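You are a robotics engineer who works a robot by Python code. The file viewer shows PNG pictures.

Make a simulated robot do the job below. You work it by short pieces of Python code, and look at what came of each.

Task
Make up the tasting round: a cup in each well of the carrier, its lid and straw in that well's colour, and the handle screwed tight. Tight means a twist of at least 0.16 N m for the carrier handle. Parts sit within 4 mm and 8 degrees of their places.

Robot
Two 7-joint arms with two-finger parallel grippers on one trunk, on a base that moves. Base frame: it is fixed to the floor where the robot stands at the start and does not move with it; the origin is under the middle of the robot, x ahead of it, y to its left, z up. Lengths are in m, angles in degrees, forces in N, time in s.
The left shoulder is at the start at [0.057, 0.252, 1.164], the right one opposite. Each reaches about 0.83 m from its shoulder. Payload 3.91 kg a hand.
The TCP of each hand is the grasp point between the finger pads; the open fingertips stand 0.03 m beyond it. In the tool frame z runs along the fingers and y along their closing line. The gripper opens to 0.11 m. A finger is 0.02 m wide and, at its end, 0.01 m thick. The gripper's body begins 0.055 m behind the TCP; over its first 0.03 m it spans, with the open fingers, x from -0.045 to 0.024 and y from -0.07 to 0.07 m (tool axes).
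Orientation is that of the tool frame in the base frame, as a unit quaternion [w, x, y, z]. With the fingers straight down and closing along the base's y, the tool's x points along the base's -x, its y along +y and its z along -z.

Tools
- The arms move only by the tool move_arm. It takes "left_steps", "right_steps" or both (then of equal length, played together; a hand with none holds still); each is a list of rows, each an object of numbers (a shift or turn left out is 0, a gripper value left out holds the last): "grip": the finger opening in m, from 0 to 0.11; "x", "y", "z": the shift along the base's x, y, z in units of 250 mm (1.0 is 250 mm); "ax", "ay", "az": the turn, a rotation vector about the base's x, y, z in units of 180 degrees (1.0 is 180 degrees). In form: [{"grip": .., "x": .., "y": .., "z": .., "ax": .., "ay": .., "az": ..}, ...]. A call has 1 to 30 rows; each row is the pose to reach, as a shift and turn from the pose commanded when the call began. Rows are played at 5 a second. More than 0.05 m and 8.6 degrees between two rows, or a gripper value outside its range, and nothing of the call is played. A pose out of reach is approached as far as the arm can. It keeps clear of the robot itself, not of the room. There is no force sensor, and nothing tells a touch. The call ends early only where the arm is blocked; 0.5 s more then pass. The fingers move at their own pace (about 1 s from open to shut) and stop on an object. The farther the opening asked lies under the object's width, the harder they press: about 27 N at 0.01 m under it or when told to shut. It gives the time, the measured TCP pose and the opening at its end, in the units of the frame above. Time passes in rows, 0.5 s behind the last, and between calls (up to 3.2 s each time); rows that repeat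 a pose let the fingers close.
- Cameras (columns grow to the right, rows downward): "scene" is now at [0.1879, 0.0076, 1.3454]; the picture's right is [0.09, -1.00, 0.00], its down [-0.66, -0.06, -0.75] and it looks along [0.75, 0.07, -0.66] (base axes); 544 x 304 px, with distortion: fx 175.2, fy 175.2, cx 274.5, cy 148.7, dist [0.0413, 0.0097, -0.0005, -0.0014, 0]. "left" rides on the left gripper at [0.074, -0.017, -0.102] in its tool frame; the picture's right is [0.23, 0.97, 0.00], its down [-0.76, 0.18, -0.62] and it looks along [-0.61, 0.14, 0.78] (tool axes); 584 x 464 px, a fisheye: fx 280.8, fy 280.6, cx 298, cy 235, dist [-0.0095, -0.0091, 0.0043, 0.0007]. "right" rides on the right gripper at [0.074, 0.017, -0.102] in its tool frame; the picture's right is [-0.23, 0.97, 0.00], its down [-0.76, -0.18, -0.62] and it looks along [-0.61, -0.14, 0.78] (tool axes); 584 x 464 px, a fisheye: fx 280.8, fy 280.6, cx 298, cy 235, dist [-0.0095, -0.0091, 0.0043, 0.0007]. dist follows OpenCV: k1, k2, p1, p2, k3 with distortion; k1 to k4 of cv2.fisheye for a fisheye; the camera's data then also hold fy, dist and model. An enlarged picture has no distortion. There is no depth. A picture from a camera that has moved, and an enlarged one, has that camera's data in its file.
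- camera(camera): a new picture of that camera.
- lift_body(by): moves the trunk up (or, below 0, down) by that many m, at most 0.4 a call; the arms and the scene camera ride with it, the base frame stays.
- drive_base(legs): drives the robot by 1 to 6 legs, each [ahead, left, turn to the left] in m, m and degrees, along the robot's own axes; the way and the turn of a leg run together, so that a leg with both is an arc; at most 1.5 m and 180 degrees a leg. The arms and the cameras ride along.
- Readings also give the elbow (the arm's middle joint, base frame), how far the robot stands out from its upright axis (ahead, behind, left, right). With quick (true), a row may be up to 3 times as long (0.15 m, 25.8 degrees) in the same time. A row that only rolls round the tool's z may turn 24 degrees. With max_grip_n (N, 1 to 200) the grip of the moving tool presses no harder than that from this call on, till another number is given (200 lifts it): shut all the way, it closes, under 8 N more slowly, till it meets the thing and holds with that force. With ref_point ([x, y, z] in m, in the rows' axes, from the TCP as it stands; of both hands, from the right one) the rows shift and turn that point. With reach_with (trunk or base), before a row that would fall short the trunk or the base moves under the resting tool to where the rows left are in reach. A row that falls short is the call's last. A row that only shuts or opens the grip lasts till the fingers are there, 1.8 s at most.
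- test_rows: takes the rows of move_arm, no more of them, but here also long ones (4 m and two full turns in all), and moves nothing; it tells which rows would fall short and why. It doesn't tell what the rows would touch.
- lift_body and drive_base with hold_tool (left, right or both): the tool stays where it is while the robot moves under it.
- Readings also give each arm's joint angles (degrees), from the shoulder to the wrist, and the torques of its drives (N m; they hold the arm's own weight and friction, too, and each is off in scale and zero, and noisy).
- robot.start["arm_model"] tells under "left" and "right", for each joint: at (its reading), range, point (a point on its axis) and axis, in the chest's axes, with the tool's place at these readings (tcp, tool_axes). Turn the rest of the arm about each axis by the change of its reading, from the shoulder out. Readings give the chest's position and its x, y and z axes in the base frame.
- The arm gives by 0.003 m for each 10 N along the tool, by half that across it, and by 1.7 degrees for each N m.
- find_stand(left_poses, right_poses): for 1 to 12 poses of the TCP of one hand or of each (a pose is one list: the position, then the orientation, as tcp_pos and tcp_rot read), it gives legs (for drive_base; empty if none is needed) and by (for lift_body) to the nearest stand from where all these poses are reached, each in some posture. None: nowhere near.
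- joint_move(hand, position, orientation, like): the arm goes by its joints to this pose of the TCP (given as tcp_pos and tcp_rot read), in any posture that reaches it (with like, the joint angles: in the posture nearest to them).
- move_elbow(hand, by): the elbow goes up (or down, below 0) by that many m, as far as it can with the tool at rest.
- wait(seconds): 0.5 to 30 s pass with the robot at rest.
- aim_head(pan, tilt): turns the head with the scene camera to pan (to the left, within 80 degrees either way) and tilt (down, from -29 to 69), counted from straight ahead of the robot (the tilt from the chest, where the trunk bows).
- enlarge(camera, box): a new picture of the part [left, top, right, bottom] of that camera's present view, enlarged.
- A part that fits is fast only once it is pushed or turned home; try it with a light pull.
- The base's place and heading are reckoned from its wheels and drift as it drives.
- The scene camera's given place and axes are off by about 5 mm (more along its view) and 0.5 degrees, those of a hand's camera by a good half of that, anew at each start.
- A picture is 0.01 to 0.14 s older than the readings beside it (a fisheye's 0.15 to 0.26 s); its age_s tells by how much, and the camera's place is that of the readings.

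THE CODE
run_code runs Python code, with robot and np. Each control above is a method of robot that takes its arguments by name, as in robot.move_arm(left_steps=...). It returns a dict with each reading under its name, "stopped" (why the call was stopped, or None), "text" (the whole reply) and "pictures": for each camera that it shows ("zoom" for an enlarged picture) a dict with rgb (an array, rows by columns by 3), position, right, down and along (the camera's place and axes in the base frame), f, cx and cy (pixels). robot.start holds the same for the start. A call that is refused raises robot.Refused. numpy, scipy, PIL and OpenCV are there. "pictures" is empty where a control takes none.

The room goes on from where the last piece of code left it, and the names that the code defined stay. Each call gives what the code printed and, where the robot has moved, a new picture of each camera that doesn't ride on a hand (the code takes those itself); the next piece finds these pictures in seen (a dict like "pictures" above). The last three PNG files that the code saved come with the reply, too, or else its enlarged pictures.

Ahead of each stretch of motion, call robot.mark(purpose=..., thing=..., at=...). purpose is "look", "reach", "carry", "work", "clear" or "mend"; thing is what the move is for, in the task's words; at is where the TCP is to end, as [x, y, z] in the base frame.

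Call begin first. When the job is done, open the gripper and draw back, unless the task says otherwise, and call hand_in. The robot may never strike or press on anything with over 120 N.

Request:
begin()

```text
The code runs in /workdir/runs/start0.
clock: 0.0
left_tcp_pos: [0.4124, 0.1298, 1.2198]
left_tcp_rot: [0.0, -0.001, 1.0, -0.001]
left_width: 0.1102
left_joint angles: [139.1, 31.8, -77.6, 102.1, 117.6, -109.0, 77.5]
left_joint torques: [16.81, 0.39, 6.2, -2.52, 0.1, -0.08, 0.2]
left_elbow: [0.3266, 0.3999, 1.2983]
right_tcp_pos: [0.3865, -0.1929, 1.2273]
right_tcp_rot: [0.0, 0.0, 1.0, 0.0]
right_width: 0.11
right_joint angles: [135.9, 41.7, -70.1, 109.3, -60.7, 115.2, -102.7]
right_joint torques: [10.03, -0.99, 8.11, -1.59, 0.04, 0.01, -0.02]
right_elbow: [0.3017, -0.453, 1.2745]
trunk travel left (down, up): [-0.425, 0.089]
robot x, y, heading: [-0.0023, 0.0026, 0.0]
stands out: [0.458, 0.28, 0.471, 0.525]
chest position: [0.0381, 0.0002, 1.1712]
chest axes: [[0.913, 0.0, -0.4079], [0.0, 1.0, 0.0], [0.4079, 0.0, 0.913]]
head pan, tilt: [5.0, 41.1]
at 0 s; pictures: scene
```

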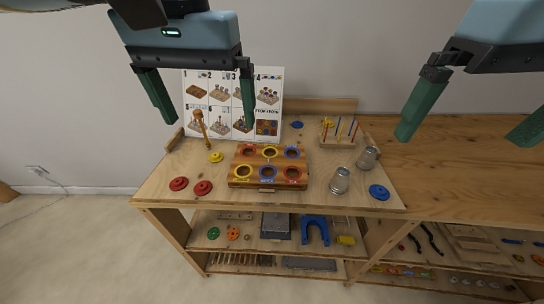

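```python
print(robot.start.keys())
print(robot.start['arm_model'])
p=robot.start['pictures']['scene']
print({k:v for k,v in p.items() if k!='rgb'})
r=robot.enlarge(camera='scene',box=[150,60,410,215])
print(r['text'])
r=robot.enlarge(camera='scene',box=[175,60,290,145])
r=robot.enlarge(camera='scene',box=[220,130,320,200])
```

```text
dict_keys(['stopped', 'text', 'clock', 'left_tcp_pos', 'left_tcp_rot', 'left_width', 'left_joint angles', 'left_joint torques', 'left_elbow', 'right_tcp_pos', 'right_tcp_rot', 'right_width', 'right_joint angles', 'right_joint torques', 'right_elbow', 'trunk travel left (down, up)', 'robot x, y, heading', 'stands out', 'chest position', 'chest axes', 'head pan, tilt', 'pictures', 'arm_model'])
{'left': {'at': [139.1, 31.8, -77.63, 102.09, 117.6, -109.05, 77.49], 'range': [[-66.0, 170.0], [-23.0, 147.0], [-147.0, 147.0], [2.0, 144.0], [-164.0, 164.0], [-115.0, 115.0], [-172.0, 172.0]], 'point': [[0.02, 0.182, 0.0], [0.02, 0.252, 0.0], [0.0756, 0.3046, 0.0641], [0.2105, 0.4025, 0.2297], [0.2333, 0.322, 0.2895], [0.2447, 0.1294, 0.3695], [0.2671, 0.1294, 0.3193]], 'axis': [[0.0, -1.0, 0.0], [-0.7558, 0.0, 0.6548], [-0.5565, -0.5269, -0.6424], [0.8122, -0.182, -0.5543], [-0.0547, 0.9221, -0.383], [-0.891, -0.2182, -0.3981], [-0.4082, 0.001, 0.9129]], 'slides': [False, False, False, False, False, False, False], 'tcp': [0.3222, 0.1292, 0.196], 'tool_axes': [[-0.9129, -0.0015, -0.4082], [-0.001, 1.0, -0.0016], [0.4082, -0.001, -0.9129]]}, 'right': {'at': [135.87, 41.69, -70.14, 109.31, -60.7, 115.16, -102.75], 'range': [[-66.0, 170.0], [-23.0, 147.0], [-147.0, 147.0], [2.0, 144.0], [-164.0, 164.0], [-115.0, 115.0], [-172.0, 172.0]], 'point': [[0.02, -0.182, 0.0], [0.02, -0.252, 0.0], [0.0719, -0.3184, 0.0535], [0.1988, -0.4523, 0.1989], [0.2163,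 -0.3774, 0.2671], [0.2182, -0.193, 0.3652], [0.2406, -0.193, 0.315]], 'axis': [[0.0, -1.0, 0.0], [0.7178, 0.0, -0.6963], [0.5199, -0.6651, 0.536], [-0.8324, -0.2537, 0.4927], [0.0089, 0.8828, 0.4697], [-0.8905, 0.2207, -0.3978], [0.4079, 0.0001, -0.913]], 'slides': [False, False, False, False, False, False, False], 'tcp': [0.2957, -0.193, 0.1917], 'tool_axes': [[-0.913, 0.0, -0.4079], [0.0, 1.0, 0.0001], [0.4079, 0.0001, -0.913]]}}
{'position': array([0.1879, 0.0076, 1.3454]), 'right': array([ 0.0868, -0.9962,  0.    ]), 'down': array([-0.655 , -0.057 , -0.7535]), 'along': array([ 0.7507,  0.0654, -0.6574]), 'f': 175.2, 'cx': 274.5, 'cy': 148.7, 'fy': 175.2, 'dist': array([ 0.0413,  0.0097, -0.0005, -0.0014,  0.    ]), 'model': 'radial', 'age_s': 0.023}
2.00 times; it has an f, cx and cy of its own
at 0 s; pictures: 002_zoom.png, 003_zoom.png, 004_zoom.png
```

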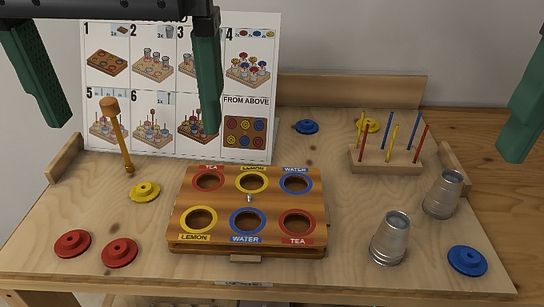

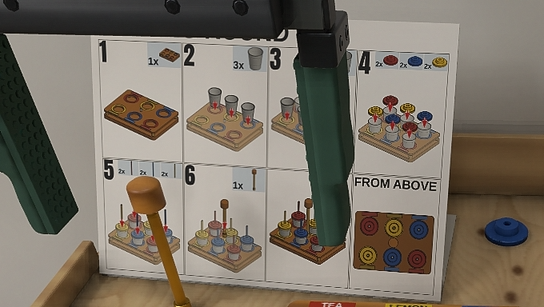

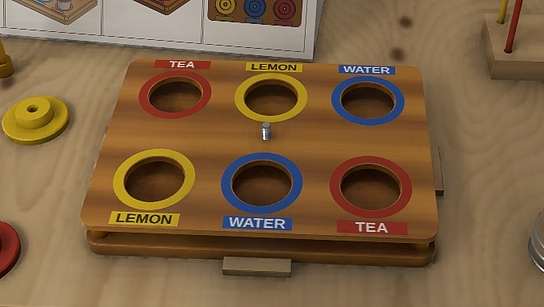

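```python
r=robot.enlarge(camera='scene',box=[315,135,405,205])
r=robot.enlarge(camera='scene',box=[285,105,375,155])
r=robot.enlarge(camera='scene',box=[160,100,250,200])
```

```text
at 0 s; pictures: 005_zoom.png, 006_zoom.png, 007_zoom.png
```

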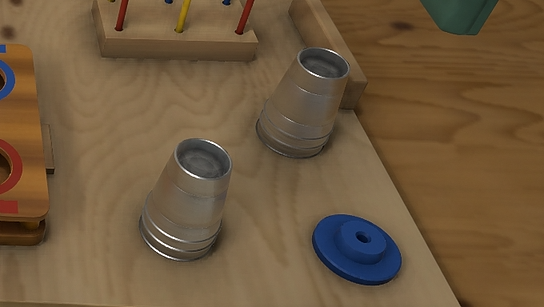

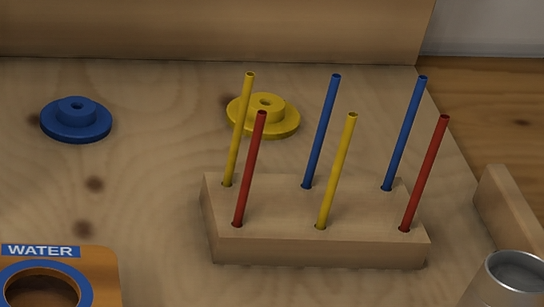

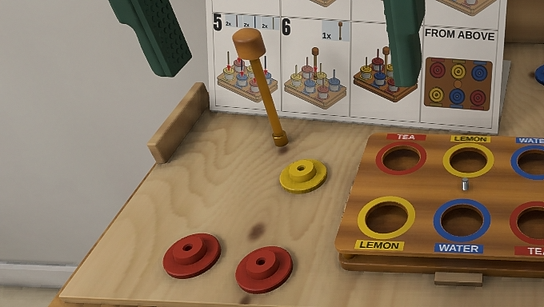

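```python
from PIL import Image
a=robot.camera(camera='left'); b=robot.camera(camera='right')
for r,n in((a,'left'),(b,'right')):
    p=r['pictures'][n]
    print({k:v for k,v in p.items() if k!='rgb'})
    Image.fromarray(p['rgb']).save(n+'0.png')
L0=a['pictures']['left'];R0=b['pictures']['right'];S0=robot.start['pictures']['scene']
import os;print(os.listdir('.'))
```

```text
{'position': array([0.3386, 0.1109, 1.3234]), 'right': array([-0.227 ,  0.9739, -0.0015]), 'down': array([0.7613, 0.1784, 0.6234]), 'along': array([ 0.6074,  0.1404, -0.7819]), 'f': 280.8, 'cx': 298.0, 'cy': 235.0, 'fy': 280.6, 'dist': array([-0.0095, -0.0091,  0.0043,  0.0007]), 'model': 'fisheye', 'age_s': 0.207}
{'position': array([ 0.3137, -0.1749,  1.3287]), 'right': array([ 0.2255,  0.9742, -0.    ]), 'down': array([ 0.7623, -0.1764,  0.6228]), 'along': array([ 0.6067, -0.1405, -0.7824]), 'f': 280.8, 'cx': 298.0, 'cy': 235.0, 'fy': 280.6, 'dist': array([-0.0095, -0.0091,  0.0043,  0.0007]), 'model': 'fisheye', 'age_s': 0.195}
['now.json', '.link', 'left0.png', '.new', '.mark', '.shown', 'right0.png', 'printed.txt', 'pics']
at 0 s; pictures: left0.png, right0.png
```

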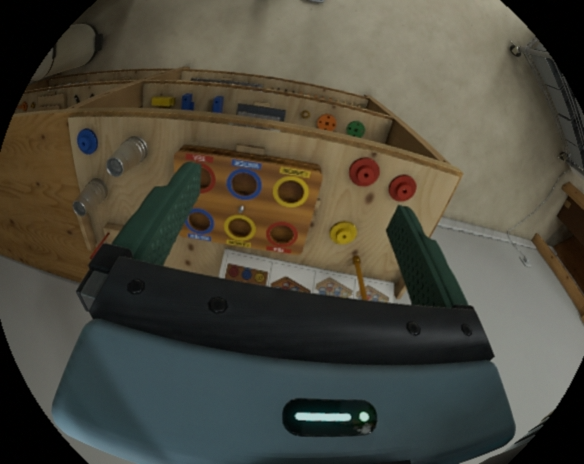

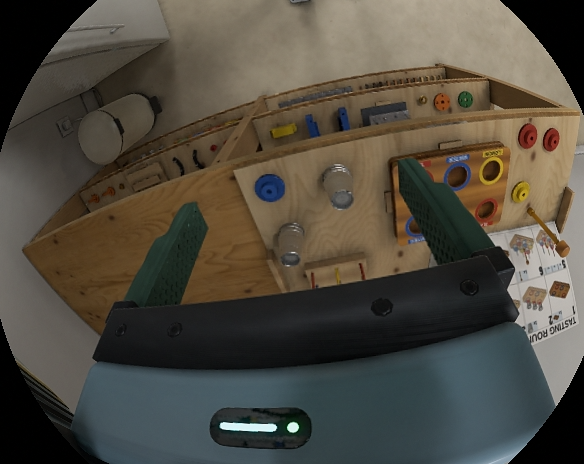

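```python
import cv2
from scipy.spatial.transform import Rotation as Rot
from PIL import Image, ImageDraw
np.set_printoptions(precision=4,suppress=True,linewidth=160)
def ray(p,u,v):
    fx=p['f'];fy=p.get('fy',fx)
    K=np.array([[fx,0,p['cx']],[0,fy,p['cy']],[0,0,1.]])
    m=p.get('model')
    if m=='fisheye':
        x=(u-p['cx'])/fx;y=(v-p['cy'])/fy;td=np.hypot(x,y);k=p['dist'];t=td
        for i in range(20):
            t=td/(1+k[0]*t**2+k[1]*t**4+k[2]*t**6+k[3]*t**8)
        s=np.sin(t)/max(td,1e-9)
        d=np.array([x*s,y*s,np.cos(t)])
    elif m=='radial':
        xy=cv2.undistortPoints(np.array([[[u,v]]],float),K,np.array(p['dist'],float))[0,0]
        d=np.array([xy[0],xy[1],1])
    else:
        d=np.array([(u-p['cx'])/fx,(v-p['cy'])/fy,1])
    w=d[0]*np.array(p['right'])+d[1]*np.array(p['down'])+d[2]*np.array(p['along'])
    return np.array(p['position'],float),w/np.linalg.norm(w)
def proj(p,X):
    X=np.atleast_2d(np.array(X,float))-p['position']
    c=np.stack([X@p['right'],X@p['down'],X@p['along']],1)
    fx=p['f'];fy=p.get('fy',fx);m=p.get('model')
    if m=='fisheye':
        r=np.hypot(c[:,0],c[:,1]);t=np.arctan2(r,c[:,2]);k=p['dist']
        td=t*(1+k[0]*t**2+k[1]*t**4+k[2]*t**6+k[3]*t**8)
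        x=c[:,0]/np.maximum(r,1e-9)*td;y=c[:,1]/np.maximum(r,1e-9)*td
    else:
        x=c[:,0]/c[:,2];y=c[:,1]/c[:,2]
        if m=='radial':
            k1,k2,p1,p2,k3=p['dist'];r2=x*x+y*y;g=1+k1*r2+k2*r2**2+k3*r2**3
            x,y=x*g+2*p1*x*y+p2*(r2+2*x*x),y*g+p1*(r2+2*y*y)+2*p2*x*y
    return np.stack([fx*x+p['cx'],fy*y+p['cy']],1)
def tri(*obs):
    A=np.zeros((3,3));b=np.zeros(3);rs=[]
    for p,u,v in obs:
        o,d=ray(p,u,v);M=np.eye(3)-np.outer(d,d);A+=M;b+=M@o;rs.append((o,M))
    X=np.linalg.solve(A,b)
    return X,[round(float(np.linalg.norm(M@(X-o)))*1000,1) for o,M in rs]
def onz(p,u,v,z):
    o,d=ray(p,u,v);return o+d*(z-o[2])/d[2]
Z={}
def zoom(name,cam,box,save=True):
    r=robot.enlarge(camera=cam,box=[int(round(b)) for b in box]);p=r['pictures']['zoom'];Z[name]=p
    if save: Image.fromarray(p['rgb']).save(name+'.png')
    return p
p=zoom('Lc','left',[170,140,330,268]);print({k:v for k,v in p.items() if k!='rgb'},p['rgb'].shape)
zoom('Rc','right',[385,130,525,250])
zoom('Sc','scene',[220,130,320,200])
```

```text
{'position': array([0.3386, 0.1109, 1.3234]), 'right': array([-0.227 ,  0.9739, -0.0015]), 'down': array([0.7613, 0.1784, 0.6234]), 'along': array([ 0.6074,  0.1404, -0.7819]), 'f': 921.2, 'cx': 473.8, 'cy': 409.2, 'age_s': 0.207} (584, 584, 3)
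at 0 s; pictures: Lc.png, Rc.png, Sc.png
```

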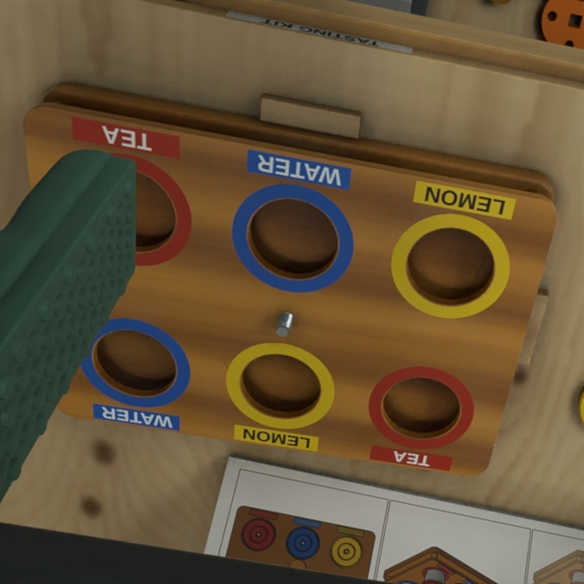

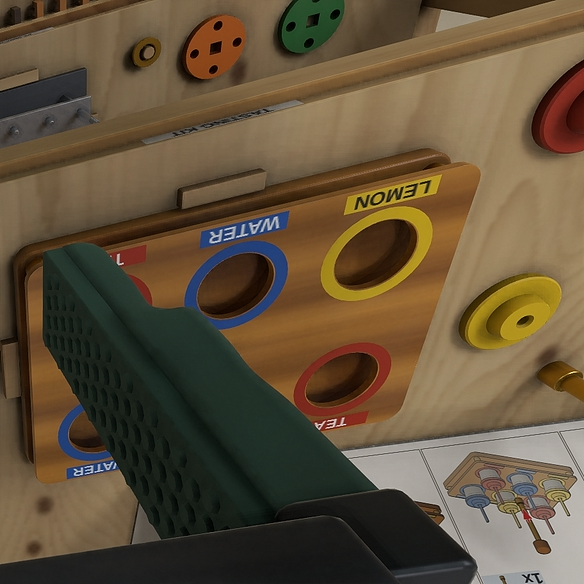

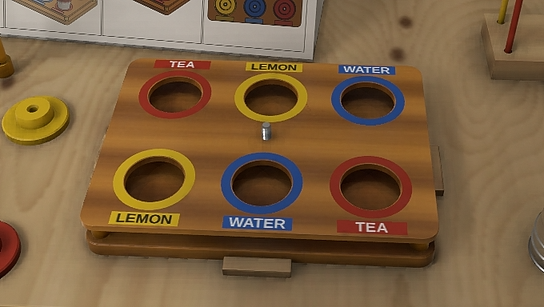

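```python
Lc,Rc,Sc=Z['Lc'],Z['Rc'],Z['Sc']
print('nearL',tri((Lc,450.5,265.5),(Rc,376.5,254),(Sc,154.5,181)))
print('nearM',tri((Lc,293,237.5),(Rc,235,284),(Sc,262,184)))
print('farL',tri((Lc,421,407),(Rc,342,380),(Sc,174.5,95)))
print('farM',tri((Lc,280,385.5),(Sc,271,97.5)))
print('farR',tri((Lc,136,362),(Sc,368,100)))
print('stud',tri((Lc,282.5,330.5),(Sc,266.5,125)))
zoom('Rcup','right',[245,150,375,280])
zoom('Lcup','left',[60,115,170,225])
zoom('Scup','scene',[315,135,405,205])
```

```text
nearL (array([0.5721, 0.1502, 0.904 ]), [3.3, 2.3, 5.1])
nearM (array([0.5753, 0.0686, 0.9031]), [3.6, 2.3, 5.0])
farL (array([0.6671, 0.1533, 0.9054]), [2.7, 1.6, 4.1])
farM (array([0.6916, 0.0712, 0.8828]), [2.1, 2.1])
farR (array([ 0.6953, -0.0143,  0.882 ]), [3.2, 3.2])
stud (array([0.6418, 0.0697, 0.897 ]), [2.4, 2.4])
at 0 s; pictures: Rcup.png, Lcup.png, Scup.png
```

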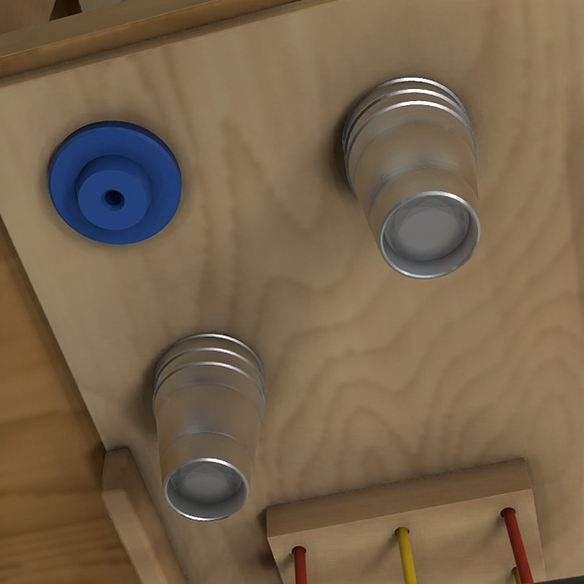

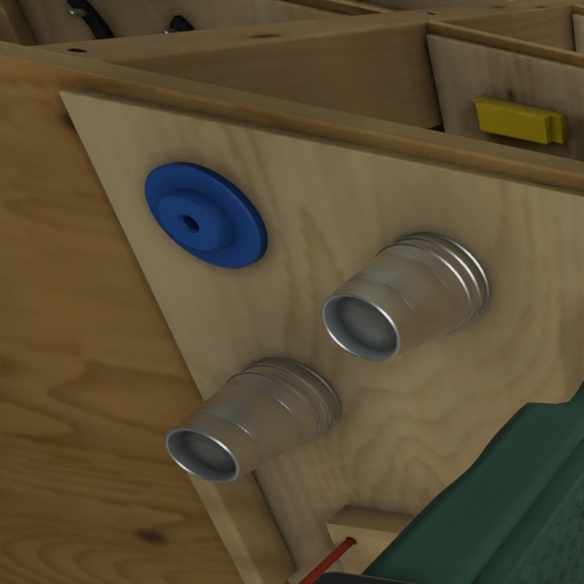

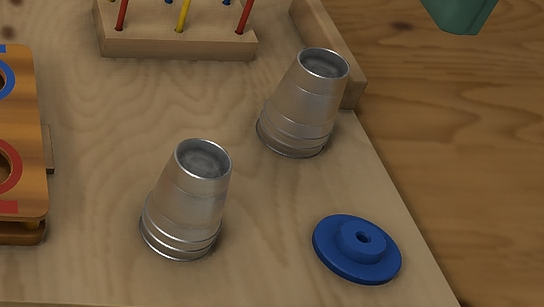

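```python
zoom('sh1','scene',[183,66,243,104])
zoom('sh2','scene',[183,101,243,139])
zoom('sh3','scene',[230,62,290,100])
```

```text
at 0 s; pictures: sh1.png, sh2.png, sh3.png
```

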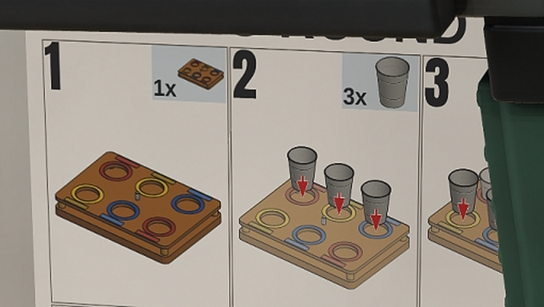

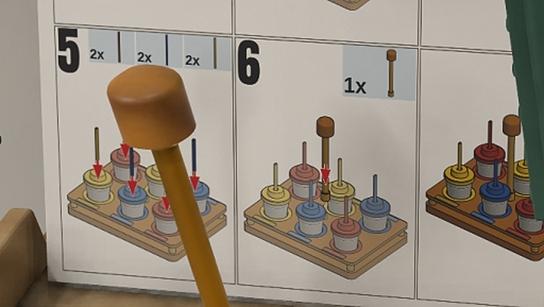

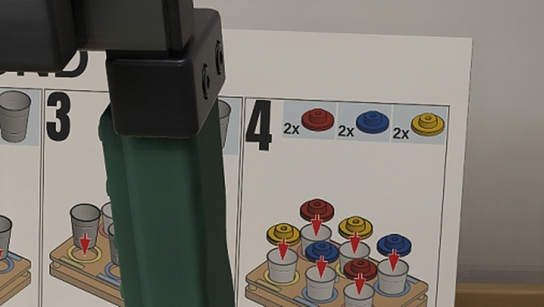

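```python
zoom('Sh','scene',[165,100,245,165])
zoom('Rh','right',[490,170,584,270])
zoom('Lh','left',[320,150,430,310])
```

```text
at 0 s; pictures: Sh.png, Rh.png, Lh.png
```

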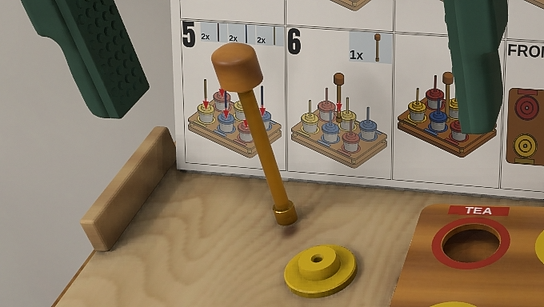

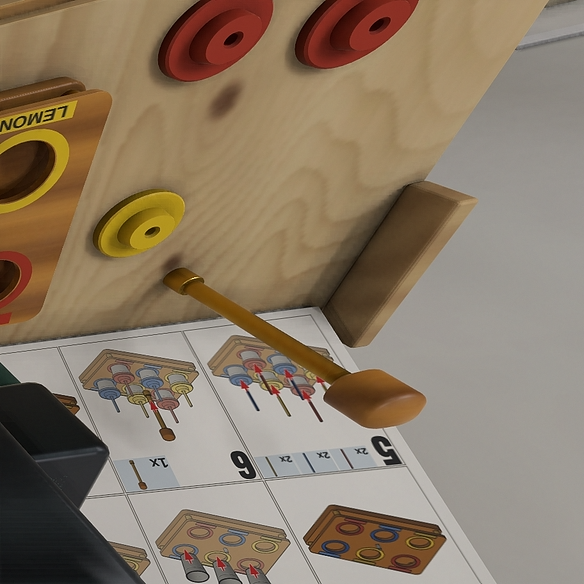

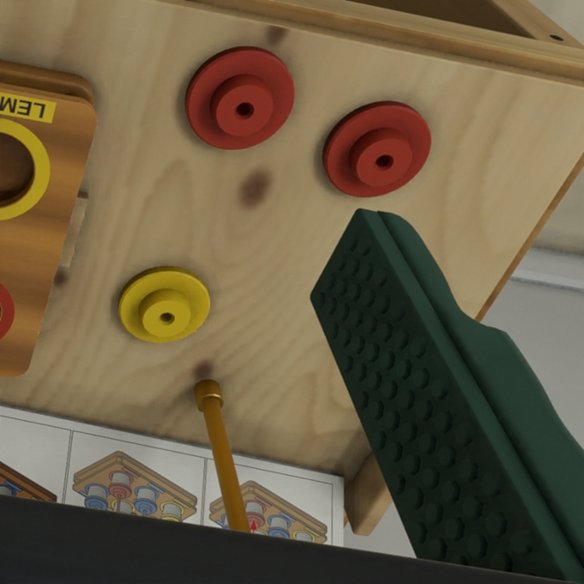

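```python
zoom('Sred','scene',[155,160,235,205])
zoom('Sstr','scene',[285,105,375,155])
zoom('Rstr','right',[290,235,380,305])
```

```text
at 0 s; pictures: Sred.png, Sstr.png, Rstr.png
```

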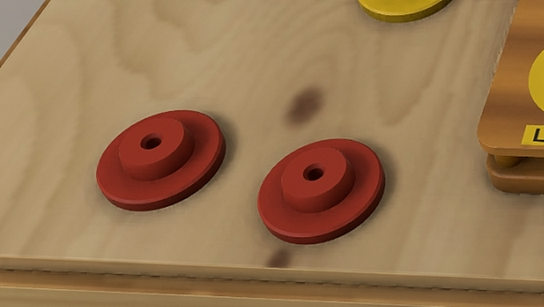

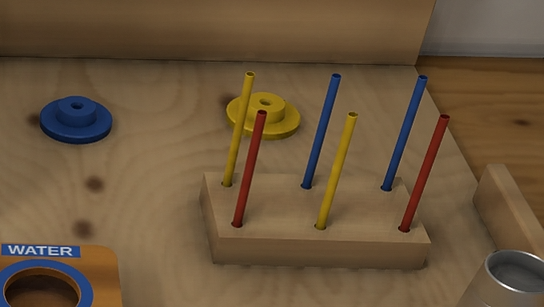

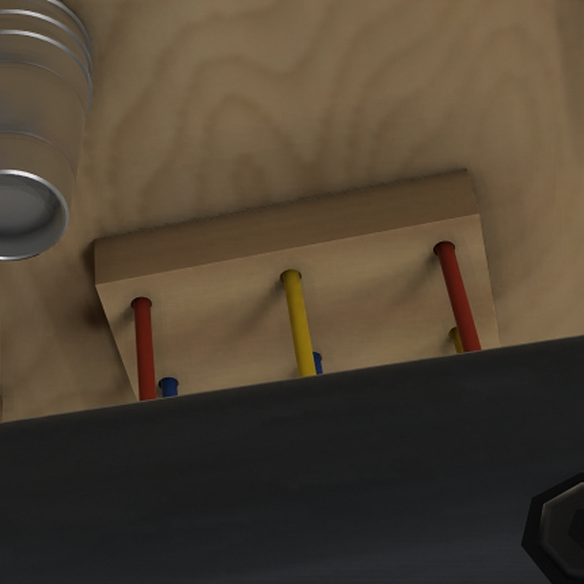

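```python
from scipy.optimize import least_squares
obs={
'wNL':[('Lc',450.5,265.5),('Rc',376.5,254),('Sc',154.5,181)],
'wNM':[('Lc',293,237.5),('Rc',235,284),('Sc',262,184)],
'wFL':[('Lc',421,407),('Rc',342,380),('Sc',174.5,95)],
'wFM':[('Lc',280,385.5),('Sc',271,97.5)],
'wFR':[('Lc',136,362),('Sc',368,100)],
'stud':[('Lc',282.5,330.5),('Sc',266.5,125)],
'red1':[('Lh',245,109.5),('Rh',233,41),('Sred',314,173.5)],
'red2':[('Lh',384,161),('Rh',380,24),('Sred',150.5,142.5)],
'yel1':[('Lh',167,318),('Rh',151.5,232),('Sh',317,258)],
'blu1':[('Rcup',114,200),('Lcup',189,223.5),('Scup',364,237)],
'cupA':[('Rcup',430,235),('Lcup',361,327),('Scup',203,159)],
'cupB':[('Rcup',206.5,489),('Lcup',202.5,456),('Scup',323.5,63)],
'hNL':[('Rstr',444,247),('Sstr',237.5,224)],
'hNM':[('Rstr',290.5,275),('Sstr',320.5,227)],
'hNR':[('Rstr',141.5,302),('Sstr',404.5,229)],
'rackc':[('Rstr',479,214),('Sstr',218.5,237)],
'rackd':[('Rstr',96,284),('Sstr',431,243)],
'rackd0':[('Rstr',95,240),('Sstr',425,268)],
'rackc0':[('Rstr',468,169),('Sstr',214,263)],
'stopN':[('Lc',261,97),('Rc',178,188),('Sc',291,276)],
}
del obs['stopN']
def adj(p,dx,dr):
    q=dict(p);R=Rot.from_rotvec(dr).as_matrix()
    q['position']=p['position']+dx
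    for k in('right','down','along'):q[k]=R@p[k]
    return q
names=list(obs)
X0=np.array([tri(*[(Z[n],u,v) for n,u,v in obs[k]])[0] for k in names])
def res(x):
    c={'S':x[0:6],'L':x[6:12],'R':x[12:18]};X=x[18:].reshape(-1,3);r=[]
    for i,k in enumerate(names):
        for n,u,v in obs[k]:
            cc=c[n[0]];q=adj(Z[n],cc[:3],cc[3:]);r+=list((proj(q,X[i])[0]-[u,v])/1.0)
    r+=list(x[0:3]/0.004)+list(x[3:6]/np.radians(0.4))
    for o in(6,12):r+=list(x[o:o+3]/0.002)+list(x[o+3:o+6]/np.radians(0.25))
    g=lambda k:X[names.index(k)]
    for a,b in(('wNL','wNM'),('wNL','wFL'),('wFM','wFL'),('wFM','wFR'),('red1','red2'),('red1','yel1'),('red1','blu1'),('cupA','cupB'),('hNL','hNR'),('rackc','rackd')):
        r.append((g(a)[2]-g(b)[2])/0.0003)
    return np.array(r)
s=least_squares(res,np.r_[np.zeros(18),X0.ravel()],x_scale=0.001)
print(s.cost,s.x[:18].reshape(3,6))
P0={k:s.x[18:].reshape(-1,3)[i] for i,k in enumerate(names)}
cov=np.linalg.inv(s.jac.T@s.jac);sd=np.sqrt(np.diag(cov))[18:].reshape(-1,3)
for i,k in enumerate(names):print(k,P0[k],sd[i])
print(np.abs(s.fun).max())
C0={'S':s.x[0:6],'L':s.x[6:12],'R':s.x[12:18]}
def ZA(n):
    c=C0[n[0]];return adj(Z[n],c[:3],c[3:])
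```

```text
9.280524378867693 [[ 0.0044  0.0038 -0.0039  0.0068  0.0017  0.0002]
 [-0.0014  0.      0.0012 -0.0013  0.0012  0.0009]
 [ 0.0003 -0.001  -0.0002 -0.0038 -0.0015 -0.0013]]
wNL [0.576  0.1533 0.898 ] [0.0036 0.0027 0.0051]
wNM [0.5786 0.0706 0.898 ] [0.0036 0.0021 0.0051]
wFL [0.6732 0.1567 0.8981] [0.0047 0.0029 0.0051]
wFM [0.6762 0.0739 0.8981] [0.0047 0.0023 0.0051]
wFR [ 0.6786 -0.008   0.8981] [0.0047 0.002  0.0051]
stud [0.6282 0.0724 0.9117] [0.0048 0.0022 0.0058]
red1 [0.5223 0.2786 0.8778] [0.0034 0.0041 0.0056]
red2 [0.5332 0.3653 0.8779] [0.0036 0.0052 0.0056]
yel1 [0.6666 0.2852 0.8778] [0.005  0.0043 0.0056]
blu1 [ 0.5538 -0.2871  0.8778] [0.0037 0.0036 0.0056]
cupA [ 0.5599 -0.1598  0.9433] [0.0034 0.0022 0.0046]
cupB [ 0.6685 -0.273   0.9433] [0.0047 0.0033 0.0046]
hNL [ 0.7724 -0.1397  0.8849] [0.0063 0.0024 0.0059]
hNM [ 0.7749 -0.1952  0.8842] [0.0065 0.0029 0.006 ]
hNR [ 0.776  -0.2505  0.8849] [0.0064 0.0034 0.0059]
rackc [ 0.7605 -0.1261  0.8831] [0.0061 0.0023 0.0058]
rackd [ 0.7648 -0.2653  0.8831] [0.0063 0.0035 0.0059]
rackd0 [ 0.757  -0.2637  0.8682] [0.0066 0.0036 0.0064]
rackc0 [ 0.7576 -0.126   0.8626] [0.0061 0.0024 0.0061]
1.3247509310778298
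at 0 s; pictures: none, as the robot has not moved
```

```python
zoom('RcupA','right',[313,160,365,212])
zoom('ScupA','scene',[312,163,368,197])
zoom('LcupA','left',[103,132,153,182])
```

```text
at 0 s; pictures: RcupA.png, ScupA.png, LcupA.png
```

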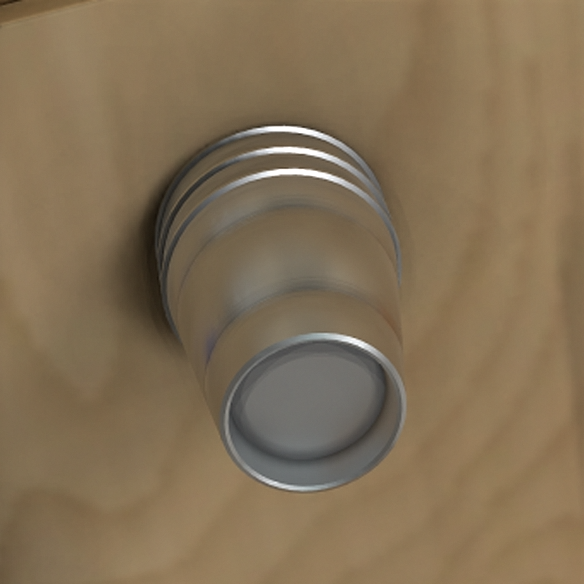

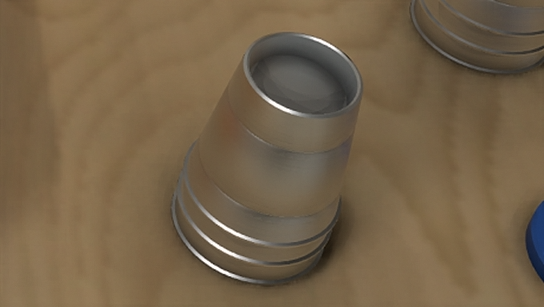

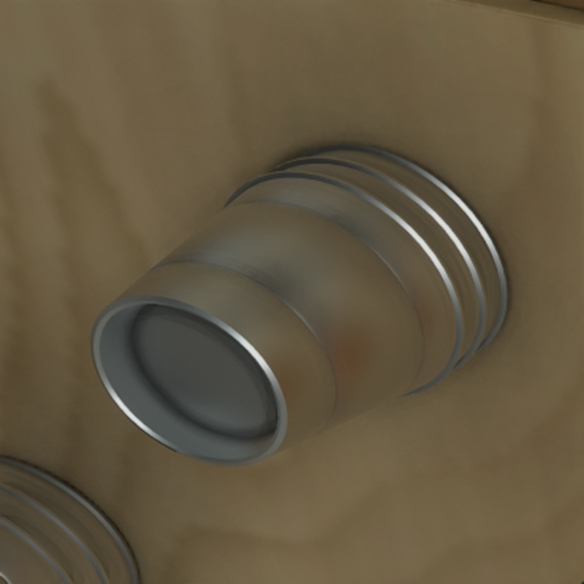

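```python
def circ(c,r,n=72,ax=None):
    t=np.linspace(0,2*np.pi,n+1)
    if ax is None: e1,e2=np.array([1.,0,0]),np.array([0,1.,0])
    else:
        ax=np.array(ax,float)/np.linalg.norm(ax);e1=np.cross(ax,[0.31,0.77,0.55]);e1/=np.linalg.norm(e1);e2=np.cross(ax,e1)
    return np.array(c)+r*(np.outer(np.cos(t),e1)+np.outer(np.sin(t),e2))
def fitc(items,x0,fix={}):
    # items: list of (pic,[(u,v)..]); x=[cx,cy,z,r]
    def f(x):
        x=x.copy()
        for k,v in fix.items():x[k]=v
        r=[]
        for p,pts in items:
            for u,v in pts:
                X=onz(p,u,v,x[2]);r.append((np.hypot(*(X[:2]-x[:2]))-x[3])*1000)
        return np.r_[r,1e-6*(x-x0)]
    s=least_squares(f,np.array(x0,float),x_scale=0.001);x=s.x.copy()
    for k,v in fix.items():x[k]=v
    return x,round(float(np.abs(s.fun).max()),2)
R_,S_,L_=ZA('RcupA'),ZA('ScupA'),ZA('LcupA')
top=fitc([(R_,[(220,425),(407,403),(325,332),(300,493),(255,355),(375,460)]),(S_,[(243,68),(363,85),(292,32),(315,117)]),(L_,[(92,342),(288,420),(150,295),(235,464)])],[.56,-.16,.943,.02]);print('top',top)
for nm,a,b,c in (('rim1',[(292,170),(162,290),(400,255),(215,197),(360,197)],[(270,247),(185,175),(210,218),(325,231)],[(290,173),(460,320),(400,222),(240,190)]),
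                 ('rim2',[(283,148),(215,170),(350,170)],[(268,264),(178,190),(205,234),(320,250)],[(315,159),(484,305),(425,208)]),
                 ('rim3',[(278,127),(210,148),(345,150)],[(265,283),(173,210),(200,253),(310,270)],[(340,147),(507,290),(450,192)])):
    print(nm,fitc([(R_,a),(S_,b),(L_,c)],[.56,-.16,.88,.027]),fitc([(R_,a),(S_,b),(L_,c)],[.56,-.16,.88,.027],{0:top[0][0],1:top[0][1]}))
print('line1',fitc([(R_,[(305,287),(208,360),(385,322)]),(S_,[(300,153),(240,125),(345,143)]),(L_,[(200,262),(335,390),(295,310)])],[.56,-.16,.92,.022],{0:top[0][0],1:top[0][1]}))
print('line2',fitc([(R_,[(300,204),(205,245),(375,238)]),(S_,[(285,217),(215,187),(325,207)]),(L_,[(260,201),(425,345),(365,245)])],[.56,-.16,.90,.025],{0:top[0][0],1:top[0][1]}))
# wells
Lc_,Sc_=ZA('Lc'),ZA('Sc')
print('ring outer',fitc([(Lc_,[(232,235),(353,240),(295,184),(291,292)])],[.58,.07,.898,.03],{2:.898}))
print('well',fitc([(Lc_,[(247,235),(339,240),(294,197),(292,279)])],[.58,.07,.898,.03],{2:.898}))
print('lid',fitc([(ZA('Lh'),[(185,100),(294,92),(245,46),(232,149)])],[.52,.28,.866,.03],{2:.867}))
print('knob',fitc([(ZA('Lh'),[(216,112),(274,108),(246,83),(242,137)])],[.52,.28,.866,.03],{2:.878}))
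print('handle base',tri((ZA('Sh'),286,217),(ZA('Rh'),176,279),(ZA('Lh'),207,391)))
print('handle top',tri((ZA('Sh'),235,55),(ZA('Rh'),400,405)))
```

```text
top (array([ 0.5606, -0.1603,  0.9427,  0.019 ]), 1.14)
rim1 (array([ 0.5613, -0.1605,  0.884 ,  0.0268]), 0.81) (array([ 0.5606, -0.1603,  0.8845,  0.0265]), 1.0)
rim2 (array([ 0.5615, -0.1607,  0.8745,  0.0277]), 0.64) (array([ 0.5606, -0.1603,  0.8753,  0.0273]), 0.71)
rim3 (array([ 0.5617, -0.1609,  0.8626,  0.0274]), 1.07) (array([ 0.5606, -0.1603,  0.8635,  0.0269]), 1.11)
line1 (array([ 0.5606, -0.1603,  0.9267,  0.0205]), 0.58)
line2 (array([ 0.5606, -0.1603,  0.8972,  0.0243]), 0.77)
ring outer (array([0.5805, 0.0708, 0.898 , 0.0313]), 0.17)
well (array([0.58  , 0.0709, 0.898 , 0.0237]), 0.1)
lid (array([0.5217, 0.2775, 0.867 , 0.0295]), 0.45)
knob (array([0.5224, 0.2789, 0.878 , 0.0154]), 0.21)
handle base (array([0.7337, 0.3402, 0.862 ]), [0.4, 0.1, 0.3])
handle top (array([0.7155, 0.3276, 1.0349]), [0.5, 0.5])
at 0 s; pictures: none, as the robot has not moved
```

```python
S=ZA('Sstr')
print('blu2',onz(S,77,106,.878),'yel2',onz(S,265,103,.878))
for n,b,t in(('NL',(237.5,224),(262,113)),('NM',(320.5,227),(352,115)),('NR',(404.5,229),(445,117)),('FL',(227,184),(250,74)),('FM',(306.5,186),(336,76)),('FR',(386,189),(423,78))):
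    B=onz(S,*b,.884);o,d=ray(S,*t);k=np.dot(B[:2]-o[:2],d[:2])/np.dot(d[:2],d[:2]);print(n,B,o+k*d)
S=adj(S0,C0['S'][:3],C0['S'][3:])
for n,uv,z in(('frontL',(130,200),.862),('frontR',(406,209),.862),('sheet bot L',(186,138),.862),('sheet bot R',(280,142),.862),('back',(320,114),.862)):print(n,onz(S,*uv,z))
def Q(R):
    q=Rot.from_matrix(R).as_quat();return [float(q[3]),float(q[0]),float(q[1]),float(q[2])]
def RM(q): return Rot.from_quat([q[1],q[2],q[3],q[0]]).as_matrix()
def rv(x=0,y=0,z=0): return Rot.from_rotvec(np.radians([x,y,z])).as_matrix()
DOWN=RM([0,0,1,0])
lp=[[.52,.28,.9]+Q(DOWN),[.73,.34,1.05]+Q(DOWN),[.68,-.01,.95]+Q(DOWN),[.63,.07,1.1]+Q(DOWN),[.55,-.03,1.08]+Q(rv(-90)@DOWN)]
rp=[[.92,-.16,.9]+Q(DOWN),[.92,.0,.9]+Q(DOWN),[.84,-.25,1.08]+Q(DOWN),[.56,-.16,.93]+Q(DOWN),[.68,.157,1.08]+Q(DOWN),[.55,-.1,1.08]+Q(rv(90)@DOWN)]
print(robot.find_stand(left_poses=lp,right_poses=rp)['text'])
print(robot.find_stand(left_poses=lp,right_poses=rp[3:4]+rp[5:]+[[.67,-.27,.95]+Q(DOWN)])['text'])
```

```text
blu2 [ 0.9227 -0.0342  0.878 ] yel2 [ 0.9384 -0.1826  0.878 ]
NL [ 0.7742 -0.14    0.884 ] [ 0.7744 -0.1395  0.9726]
NM [ 0.7754 -0.1953  0.884 ] [ 0.7756 -0.1945  0.973 ]
NR [ 0.7776 -0.251   0.884 ] [ 0.7776 -0.251   0.9731]
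FL [ 0.8194 -0.1382  0.884 ] [ 0.8195 -0.1379  0.9734]
FM [ 0.8214 -0.1938  0.884 ] [ 0.8215 -0.1934  0.9732]
FR [ 0.8222 -0.2487  0.884 ] [ 0.8222 -0.2486  0.9738]
frontL [0.4663 0.4807 0.862 ]
frontR [ 0.503  -0.3424  0.862 ]
sheet bot L [0.779  0.4597 0.862 ]
sheet bot R [0.7843 0.0424 0.862 ]
back [ 1.0373 -0.1551  0.862 ]
legs: None
by: None
legs: [[0.15, 0.0, 0.0], [0.0, 0.0, -15.0]]
by: 0.0
at 0 s; pictures: scene
```

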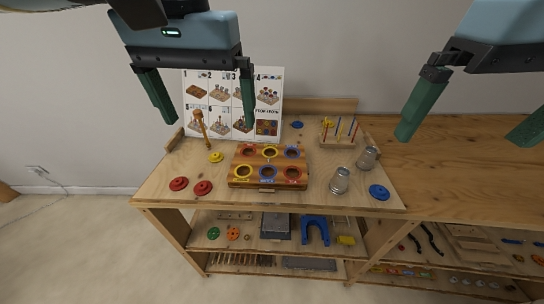

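```python
AM=robot.start['arm_model']
ST=robot.start
def chest(st):
    return np.array(st['chest position']),np.array(st['chest axes']).T
print(chest(ST))
def fk_c(h,q,full=False):
    m=AM[h];R=np.eye(3);t=np.zeros(3);pts=[];axs=[]
    for i in range(7):
        a=np.array(m['axis'][i]);a=a/np.linalg.norm(a);p=np.array(m['point'][i])
        pts.append(R@p+t);axs.append(R@a)
        Ri=Rot.from_rotvec(a*np.radians(q[i]-m['at'][i])).as_matrix()
        t=R@(p-Ri@p)+t;R=R@Ri
    T=R@np.array(m['tcp'])+t;Rt=R@np.array(m['tool_axes']).T
    return (T,Rt,np.array(pts),np.array(axs)) if full else (T,Rt)
cp,cR=chest(ST)
for h in('left','right'):
    T,Rt,pts,axs=fk_c(h,ST[h+'_joint angles'],True);print(cp+cR@T,cR@Rt,cp+cR@pts[3])
print(onz(L0,315,3,0.1),onz(R0,302,3,0.1),onz(L0,315,3,0.25),onz(R0,302,3,0.25))
print(tri((L0,315,3),(R0,302,3)))
zoom('base','right',[250,0,350,60])
for dz in (0,):
  for x in(.55,.6,.65,.7,.75,.8):
    r=robot.test_rows(right_steps=[{'x':(x-.3865)/.25,'y':0,'z':(0.9-1.2273)/.25}]);print(x,r['text'])
```

```text
(array([0.0381, 0.0002, 1.1712]), array([[ 0.913 ,  0.    ,  0.4079],
       [ 0.    ,  1.    ,  0.    ],
       [-0.4079,  0.    ,  0.913 ]]))
[0.4122 0.1292 1.2188] [[-1.     -0.0014  0.0008]
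 [-0.0013  1.     -0.0022]
 [-0.0008 -0.0022 -1.    ]] [0.324  0.4027 1.2951]
[ 0.3862 -0.193   1.226 ] [[-1.      0.001   0.0008]
 [ 0.001   1.      0.0001]
 [-0.0008  0.0001 -1.    ]] [ 0.3006 -0.4522  1.2718]
[0.1284 0.1292 0.1   ] [ 0.1211 -0.1141  0.1   ] [0.1541 0.1269 0.25  ] [ 0.1446 -0.1215  0.25  ]
(array([-0.8626,  0.2012, -5.9089]), [44.6, 44.6])
0.55 every row is in reach
0.6 every row is in reach
0.65 every row is in reach
0.7 right hand would fall short: row 1 (row 1: joint 7 at its end (1 is at the shoulder); short by 0.009 m and 0.0 degrees; the last pose is in reach with the trunk moved by -0.05 m; with reach_with the robot looks for a place from which the rows are in reach)
0.75 right hand would fall short: row 1 (row 1: the arm is stretched; short by 0.074 m and 0.0 degrees; no clear posture reaches the last pose from here; it does with the base 0.1 m ahead and 0.0 to the left and the trunk moved by -0.15; with reach_with the robot looks for a place from which the rows are in reach)
0.8 right hand would fall short: row 1 (row 1: the arm is stretched; short by 0.133 m and 0.0 degrees; no clear posture reaches the last pose from here; it does with the base 0.2 m ahead and 0.0 to the left; with reach_with the robot looks for a place from which the rows are in reach)
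at 0 s; pictures: scene, base.png
```

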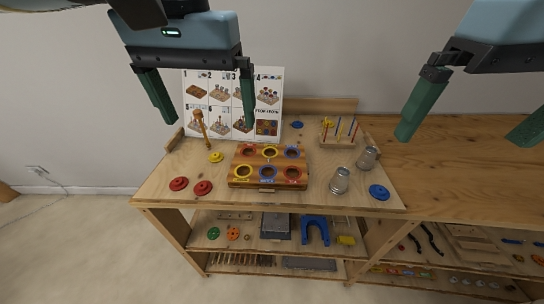

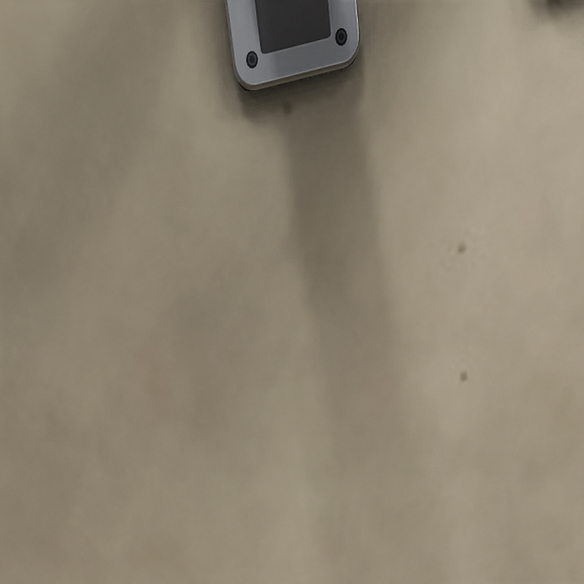

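```python
LIM=np.array(AM['left']['range'])
def ik(h,pos,R,q0,cp,cR,iters=60,null=True,elb=None):
    Tt=cR.T@(np.array(pos)-cp);Rt=cR.T@R;q=np.array(q0,float)
    mid=LIM.mean(1);half=(LIM[:,1]-LIM[:,0])/2
    for it in range(iters):
        T,Rr,pts,axs=fk_c(h,q,True)
        e=np.r_[Tt-T,0.3*Rot.from_matrix(Rt@Rr.T).as_rotvec()]
        J=np.vstack([np.cross(axs,T-pts).T,0.3*axs.T])
        Jp=J.T@np.linalg.inv(J@J.T+1e-4*np.eye(6))
        dq=Jp@e
        if null and it<iters-8:
            u=(q-mid)/half;g=-0.6*u**5*(100/half)
            N=np.linalg.svd(J)[2][-1];dq+=N*np.clip(N@g,-.08,.08)
        m=np.abs(dq).max()
        if m>.3:dq*=.3/m
        q=np.clip(q+np.degrees(dq),LIM[:,0],LIM[:,1])
    T,Rr,pts,axs=fk_c(h,q,True)
    err=np.linalg.norm(Tt-T)+0.3*np.linalg.norm(Rot.from_matrix(Rt@Rr.T).as_rotvec())
    return q,err,cp+cR@pts[3]
def marg(q):
    m=np.minimum(q-LIM[:,0],LIM[:,1]-q);return round(m.min()),int(m.argmin())+1
def yawR(a): return rv(0,0,a)@DOWN
qR=ST['right_joint angles'];qL=ST['left_joint angles']
for dx in(.22,.27):
  c=cp+[dx,0,0];print('dx',dx)
  for nm,pos in(('cupA',[.56,-.16,.95]),('cupB',[.67,-.27,.95]),('yel2',[.938,-.183,.897]),('blu2',[.923,-.034,.897]),('straw',[.82,-.25,1.09]),('wFL',[.673,.157,1.07]),('wNR',[.58,-.01,1.07])):
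    q=qR;out=[]
    for a in(0,30,60,90,120,180):
        q,e,el=ik('right',pos,yawR(a),q,c,cR,40);out.append((a,round(e*1000),marg(q),round(q[6])))
    print('R',nm,out)
  for nm,pos in(('red1',[.52,.28,.897]),('red2',[.533,.365,.897]),('wFR',[.68,-.01,.95]),('wNR',[.58,-.01,1.03]),('hand',[.73,.34,1.06]),('stud',[.628,.072,1.16])):
    q=qL;out=[]
    for a in(0,-30,-60,-90,-120,-180):
        q,e,el=ik('left',pos,yawR(a),q,c,cR,40);out.append((a,round(e*1000),marg(q),round(q[6])))
    print('L',nm,out)
```

```text
dx 0.22
R cupA [(0, 0, (9, 4), -89), (30, 0, (9, 4), -119), (60, 0, (9, 4), -149), (90, 39, (0, 7), -172), (120, 195, (0, 7), -172), (180, 509, (0, 7), -172)]
R cupB [(0, 0, (29, 4), -122), (30, 0, (20, 7), -152), (60, 51, (0, 7), -172), (90, 208, (0, 7), -172), (120, 365, (0, 7), -172), (180, 679, (0, 7), -172)]
R yel2 [(0, 31, (9, 7), -163), (30, 129, (0, 7), -172), (60, 315, (0, 7), -172), (90, 467, (0, 7), -172), (120, 637, (0, 7), -172), (180, 943, (0, 7), -172)]
R blu2 [(0, 47, (14, 2), -151), (30, 119, (5, 7), -167), (60, 245, (0, 7), -172), (90, 420, (0, 7), -172), (120, 599, (0, 7), -172), (180, 899, (0, 7), -172)]
R straw [(0, 0, (19, 6), -143), (30, 3, (0, 7), -172), (60, 157, (0, 7), -172), (90, 314, (0, 7), -172), (120, 470, (0, 7), -172), (180, 784, (0, 7), -172)]
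R wFL [(0, 0, (8, 2), -103), (30, 0, (8, 2), -132), (60, 0, (8, 2), -162), (90, 100, (0, 7), -172), (120, 256, (0, 7), -172), (180, 570, (0, 7), -172)]
R wNR [(0, 0, (29, 6), -84), (30, 0, (28, 6), -113), (60, 0, (26, 6), -143), (90, 0, (0, 7), -172), (120, 143, (0, 7), -172), (180, 452, (0, 7), -172)]
L red1 [(0, 0, (0, 4), 72), (-30, 0, (0, 4), 42), (-60, 0, (0, 4), 12), (-90, 0, (0, 4), -18), (-120, 0, (0, 4), -48), (-180, 0, (0, 4), -108)]
L red2 [(0, 0, (7, 4), 51), (-30, 0, (7, 4), 21), (-60, 0, (7, 4), -9), (-90, 0, (7, 4), -39), (-120, 0, (7, 4), -69), (-180, 0, (7, 4), -129)]
L wFR [(0, 0, (32, 6), 82), (-30, 0, (32, 6), 52), (-60, 0, (32, 6), 22), (-90, 0, (32, 6), -8), (-120, 0, (32, 6), -38), (-180, 0, (32, 6), -98)]
L wNR [(0, 0, (30, 6), 99), (-30, 0, (30, 6), 69), (-60, 0, (30, 6), 39), (-90, 0, (30, 6), 9), (-120, 0, (30, 6), -21), (-180, 0, (30, 6), -81)]
L hand [(0, 0, (18, 6), 40), (-30, 0, (18, 6), 10), (-60, 0, (18, 6), -20), (-90, 0, (18, 6), -50), (-120, 0, (18, 6), -80), (-180, 0, (18, 6), -140)]
L stud [(0, 0, (18, 6), 82), (-30, 0, (18, 6), 52), (-60, 0, (18, 6), 22), (-90, 0, (18, 6), -8), (-120, 0, (18, 6), -38), (-180, 0, (18, 6), -98)]
dx 0.27
R cupA [(0, 8, (0, 4), -80), (30, 8, (0, 4), -110), (60, 8, (0, 4), -140), (90, 8, (0, 4), -170), (120, 154, (0, 4), -172), (180, 468, (0, 4), -172)]
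R cupB [(0, 0, (18, 4), -116), (30, 0, (18, 4), -146), (60, 21, (0, 7), -172), (90, 178, (0, 7), -172), (120, 335, (0, 7), -172), (180, 649, (0, 7), -172)]
R yel2 [(0, 0, (20, 7), -152), (30, 52, (0, 7), -172), (60, 208, (0, 7), -172), (90, 365, (0, 7), -172), (120, 522, (0, 7), -172), (180, 836, (0, 7), -172)]
R blu2 [(0, 0, (14, 2), -148), (30, 32, (0, 7), -172), (60, 186, (0, 7), -172), (90, 340, (0, 7), -172), (120, 496, (0, 7), -172), (180, 808, (0, 7), -172)]
R straw [(0, 0, (19, 6), -135), (30, 0, (8, 7), -164), (60, 112, (0, 7), -172), (90, 268, (0, 7), -172), (120, 424, (0, 7), -172), (180, 738, (0, 7), -172)]
R wFL [(0, 0, (10, 2), -93), (30, 0, (10, 2), -123), (60, 0, (10, 2), -152), (90, 47, (0, 7), -172), (120, 202, (0, 7), -172), (180, 515, (0, 7), -172)]
R wNR [(0, 0, (22, 4), -75), (30, 0, (22, 4), -104), (60, 0, (22, 4), -134), (90, 0, (9, 7), -163), (120, 88, (0, 7), -172), (180, 410, (0, 6), -172)]
L red1 [(0, 103, (0, 4), 76), (-30, 103, (0, 4), 45), (-60, 103, (0, 4), 15), (-90, 103, (0, 4), -15), (-120, 103, (0, 4), -45), (-180, 103, (0, 4), -105)]
L red2 [(0, 19, (0, 4), 54), (-30, 19, (0, 4), 24), (-60, 19, (0, 4), -6), (-90, 19, (0, 4), -35), (-120, 20, (0, 4), -65), (-180, 20, (0, 4), -123)]
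L wFR [(0, 0, (33, 6), 91), (-30, 0, (33, 6), 61), (-60, 0, (33, 6), 31), (-90, 0, (33, 6), 1), (-120, 0, (33, 6), -29), (-180, 0, (33, 6), -89)]
L wNR [(0, 0, (23, 4), 108), (-30, 0, (23, 4), 78), (-60, 0, (23, 4), 48), (-90, 0, (23, 4), 18), (-120, 0, (23, 4), -12), (-180, 0, (23, 4), -72)]
L hand [(0, 0, (17, 6), 46), (-30, 0, (17, 6), 16), (-60, 0, (17, 6), -14), (-90, 0, (17, 6), -44), (-120, 0, (17, 6), -74), (-180, 0, (17, 6), -134)]
L stud [(0, 0, (19, 6), 90), (-30, 0, (19, 6), 60), (-60, 0, (19, 6), 30), (-90, 0, (19, 6), 0), (-120, 0, (19, 6), -30), (-180, 0, (18, 6), -89)]
at 0 s; pictures: none, as the robot has not moved
```

```python
c=cp+[.16,0.0,0]
def slerp(Ra,Rb,s): return Rot.from_rotvec(Rot.from_matrix(Rb@Ra.T).as_rotvec()*s).as_matrix()@Ra
def simpath(h,q,poses,c,n=6):
    worst=(999,0)
    for (pa,Ra),(pb,Rb) in zip(poses[:-1],poses[1:]):
        for s in np.linspace(0,1,n+1)[1:]:
            q,e,el=ik(h,np.array(pa)*(1-s)+np.array(pb)*s,slerp(Ra,Rb,s),q,c,cR,14)
            if e>.002:worst=(-1,round(e*1000))
            worst=min(worst,marg(q))
    return q,el,worst
for a in(0,-45,-90):
  for roll in(0,-45,-90,45):
    RH=rv(90)@yawR(roll)
    q,e,el=ik('right',[.56,-.16,.95],yawR(a),qR,c,cR)
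    q2,el,w=simpath('right',q,[([.56,-.16,.95],yawR(a)),([.56,-.16,1.03],yawR(a)),([.56,-.1,1.08],RH)],c)
    print('R',a,roll,q.round(),q2.round(),el,w)
for a in(0,-45):
  for roll in(0,-45,-90,45):
    RH=rv(-90)@yawR(roll)
    q,e,el=ik('left',[.676,.07,.95],yawR(a),qL,c,cR)
    q2,el,w=simpath('left',q,[([.676,.07,.95],yawR(a)),([.676,.07,1.03],yawR(a)),([.56,-.02,1.08],RH)],c)
    print('L',a,roll,q.round(),q2.round(),el,w)
```

```text
R 0 0 [118.  43. -99. 124. -91.  83. -99.] [  53.   49.  -31.  124.  -52.   46. -147.] [ 0.3517 -0.4913  0.9733] (18, 4)
R 0 -45 [118.  43. -99. 124. -91.  83. -99.] [  67.   58.  -50.  124.  -35.   36. -117.] [ 0.363  -0.5234  1.0351] (20, 4)
R 0 -90 [118.  43. -99. 124. -91.  83. -99.] [ 78.  62. -64. 124. -22.  33. -83.] [ 0.3701 -0.5331  1.0688] (20, 4)
R 0 45 [118.  43. -99. 124. -91.  83. -99.] [  43.   23.   -7.  124.  -74.   71. -172.] [ 0.3418 -0.3797  0.881 ] (-1, 26)
R -45 0 [118.  43. -99. 124. -91.  83. -54.] [  55.   50.  -33.  124.  -51.   44. -149.] [ 0.3529 -0.4963  0.9808] (12, 4)
R -45 -45 [118.  43. -99. 124. -91.  83. -54.] [  66.   58.  -48.  124.  -36.   37. -116.] [ 0.362  -0.5215  1.03  ] (18, 4)
R -45 -90 [118.  43. -99. 124. -91.  83. -54.] [ 74.  61. -58. 124. -27.  34. -79.] [ 0.3673 -0.5299  1.0557] (20, 4)
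R -45 45 [118.  43. -99. 124. -91.  83. -54.] [  43.   27.  -10.  124.  -72.   68. -172.] [ 0.3419 -0.3969  0.8895] (-1, 32)
R -90 0 [118.  43. -99. 124. -91.  83.  -9.] [  56.   51.  -35.  124.  -49.   43. -150.] [ 0.354  -0.5004  0.9873] (5, 4)
R -90 -45 [118.  43. -99. 124. -91.  83.  -9.] [  64.   57.  -46.  124.  -39.   38. -114.] [ 0.3606 -0.5185  1.0226] (12, 4)
R -90 -90 [118.  43. -99. 124. -91.  83.  -9.] [ 70.  59. -53. 124. -32.  35. -75.] [ 0.3647 -0.5262  1.0432] (18, 4)
R -90 45 [118.  43. -99. 124. -91.  83.  -9.] [  44.   29.  -11.  124.  -70.   66. -172.] [ 0.3422 -0.407   0.8952] (-1, 37)
L 0 0 [116.  21. -96.  90.  92. -84.  69.] [ 67.  35. -50. 122. 105. -33.  50.] [0.4247 0.4223 0.9646] (22, 4)
L 0 -45 [116.  21. -96.  90.  92. -84.  69.] [ 69.  36. -52. 122. 108. -31.   4.] [0.4284 0.4283 0.974 ] (21, 4)
L 0 -90 [116.  21. -96.  90.  92. -84.  69.] [ 74.  39. -59. 122. 114. -26. -45.] [0.4369 0.4406 0.9969] (16, 4)
L 0 45 [116.  21. -96.  90.  92. -84.  69.] [ 67.  35. -51. 122. 106. -32.  94.] [0.4262 0.4249 0.9685] (22, 4)
L -45 0 [116.  21. -96.  90.  92. -84.  24.] [ 66.  34. -49. 122. 105. -34.  50.] [0.424  0.4212 0.963 ] (22, 4)
L -45 -45 [116.  21. -96.  90.  92. -84.  24.] [ 67.  35. -50. 122. 105. -33.   5.] [0.4244 0.4219 0.964 ] (22, 4)
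L -45 -90 [116.  21. -96.  90.  92. -84.  24.] [ 69.  36. -52. 122. 108. -31. -41.] [0.4284 0.4283 0.974 ] (21, 4)
L -45 45 [116.  21. -96.  90.  92. -84.  24.] [ 68.  35. -51. 122. 107. -32.  94.] [0.4266 0.4255 0.9694] (22, 4)
at 0 s; pictures: none, as the robot has not moved
```

```python
robot.mark(purpose='reach',thing='cup',at=[0.56,-0.16,0.95])
r=robot.drive_base(legs=[[0.16,0,0]]);print(r['text']);LAST=r
```

```text
clock: 1.8
left_tcp_pos: [0.5736, 0.1282, 1.2198]
left_tcp_rot: [0.0, 0.001, 1.0, -0.001]
left_width: 0.1102
left_joint angles: [139.1, 31.8, -77.6, 102.1, 117.6, -109.0, 77.5]
left_joint torques: [16.85, 0.5, 6.5, -2.68, 0.18, -0.14, 0.15]
left_elbow: [0.4881, 0.4013, 1.2957]
right_tcp_pos: [0.5466, -0.1947, 1.2266]
right_tcp_rot: [0.0, 0.001, 1.0, 0.0]
right_width: 0.11
right_joint angles: [135.9, 41.7, -70.1, 109.3, -60.7, 115.2, -102.7]
right_joint torques: [10.08, -0.82, 8.27, -1.87, 0.15, 0.07, -0.05]
right_elbow: [0.4598, -0.4537, 1.2732]
trunk travel left (down, up): [-0.425, 0.089]
robot x, y, heading: [0.1597, 0.0034, -0.3]
stands out: [0.459, 0.28, 0.471, 0.525]
chest position: [0.1998, 0.0, 1.1722]
chest axes: [[0.9127, -0.0037, -0.4087], [0.004, 1.0, 0.0], [0.4087, -0.0016, 0.9127]]
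head pan, tilt: [5.0, 41.1]
at 2 s; pictures: scene
```

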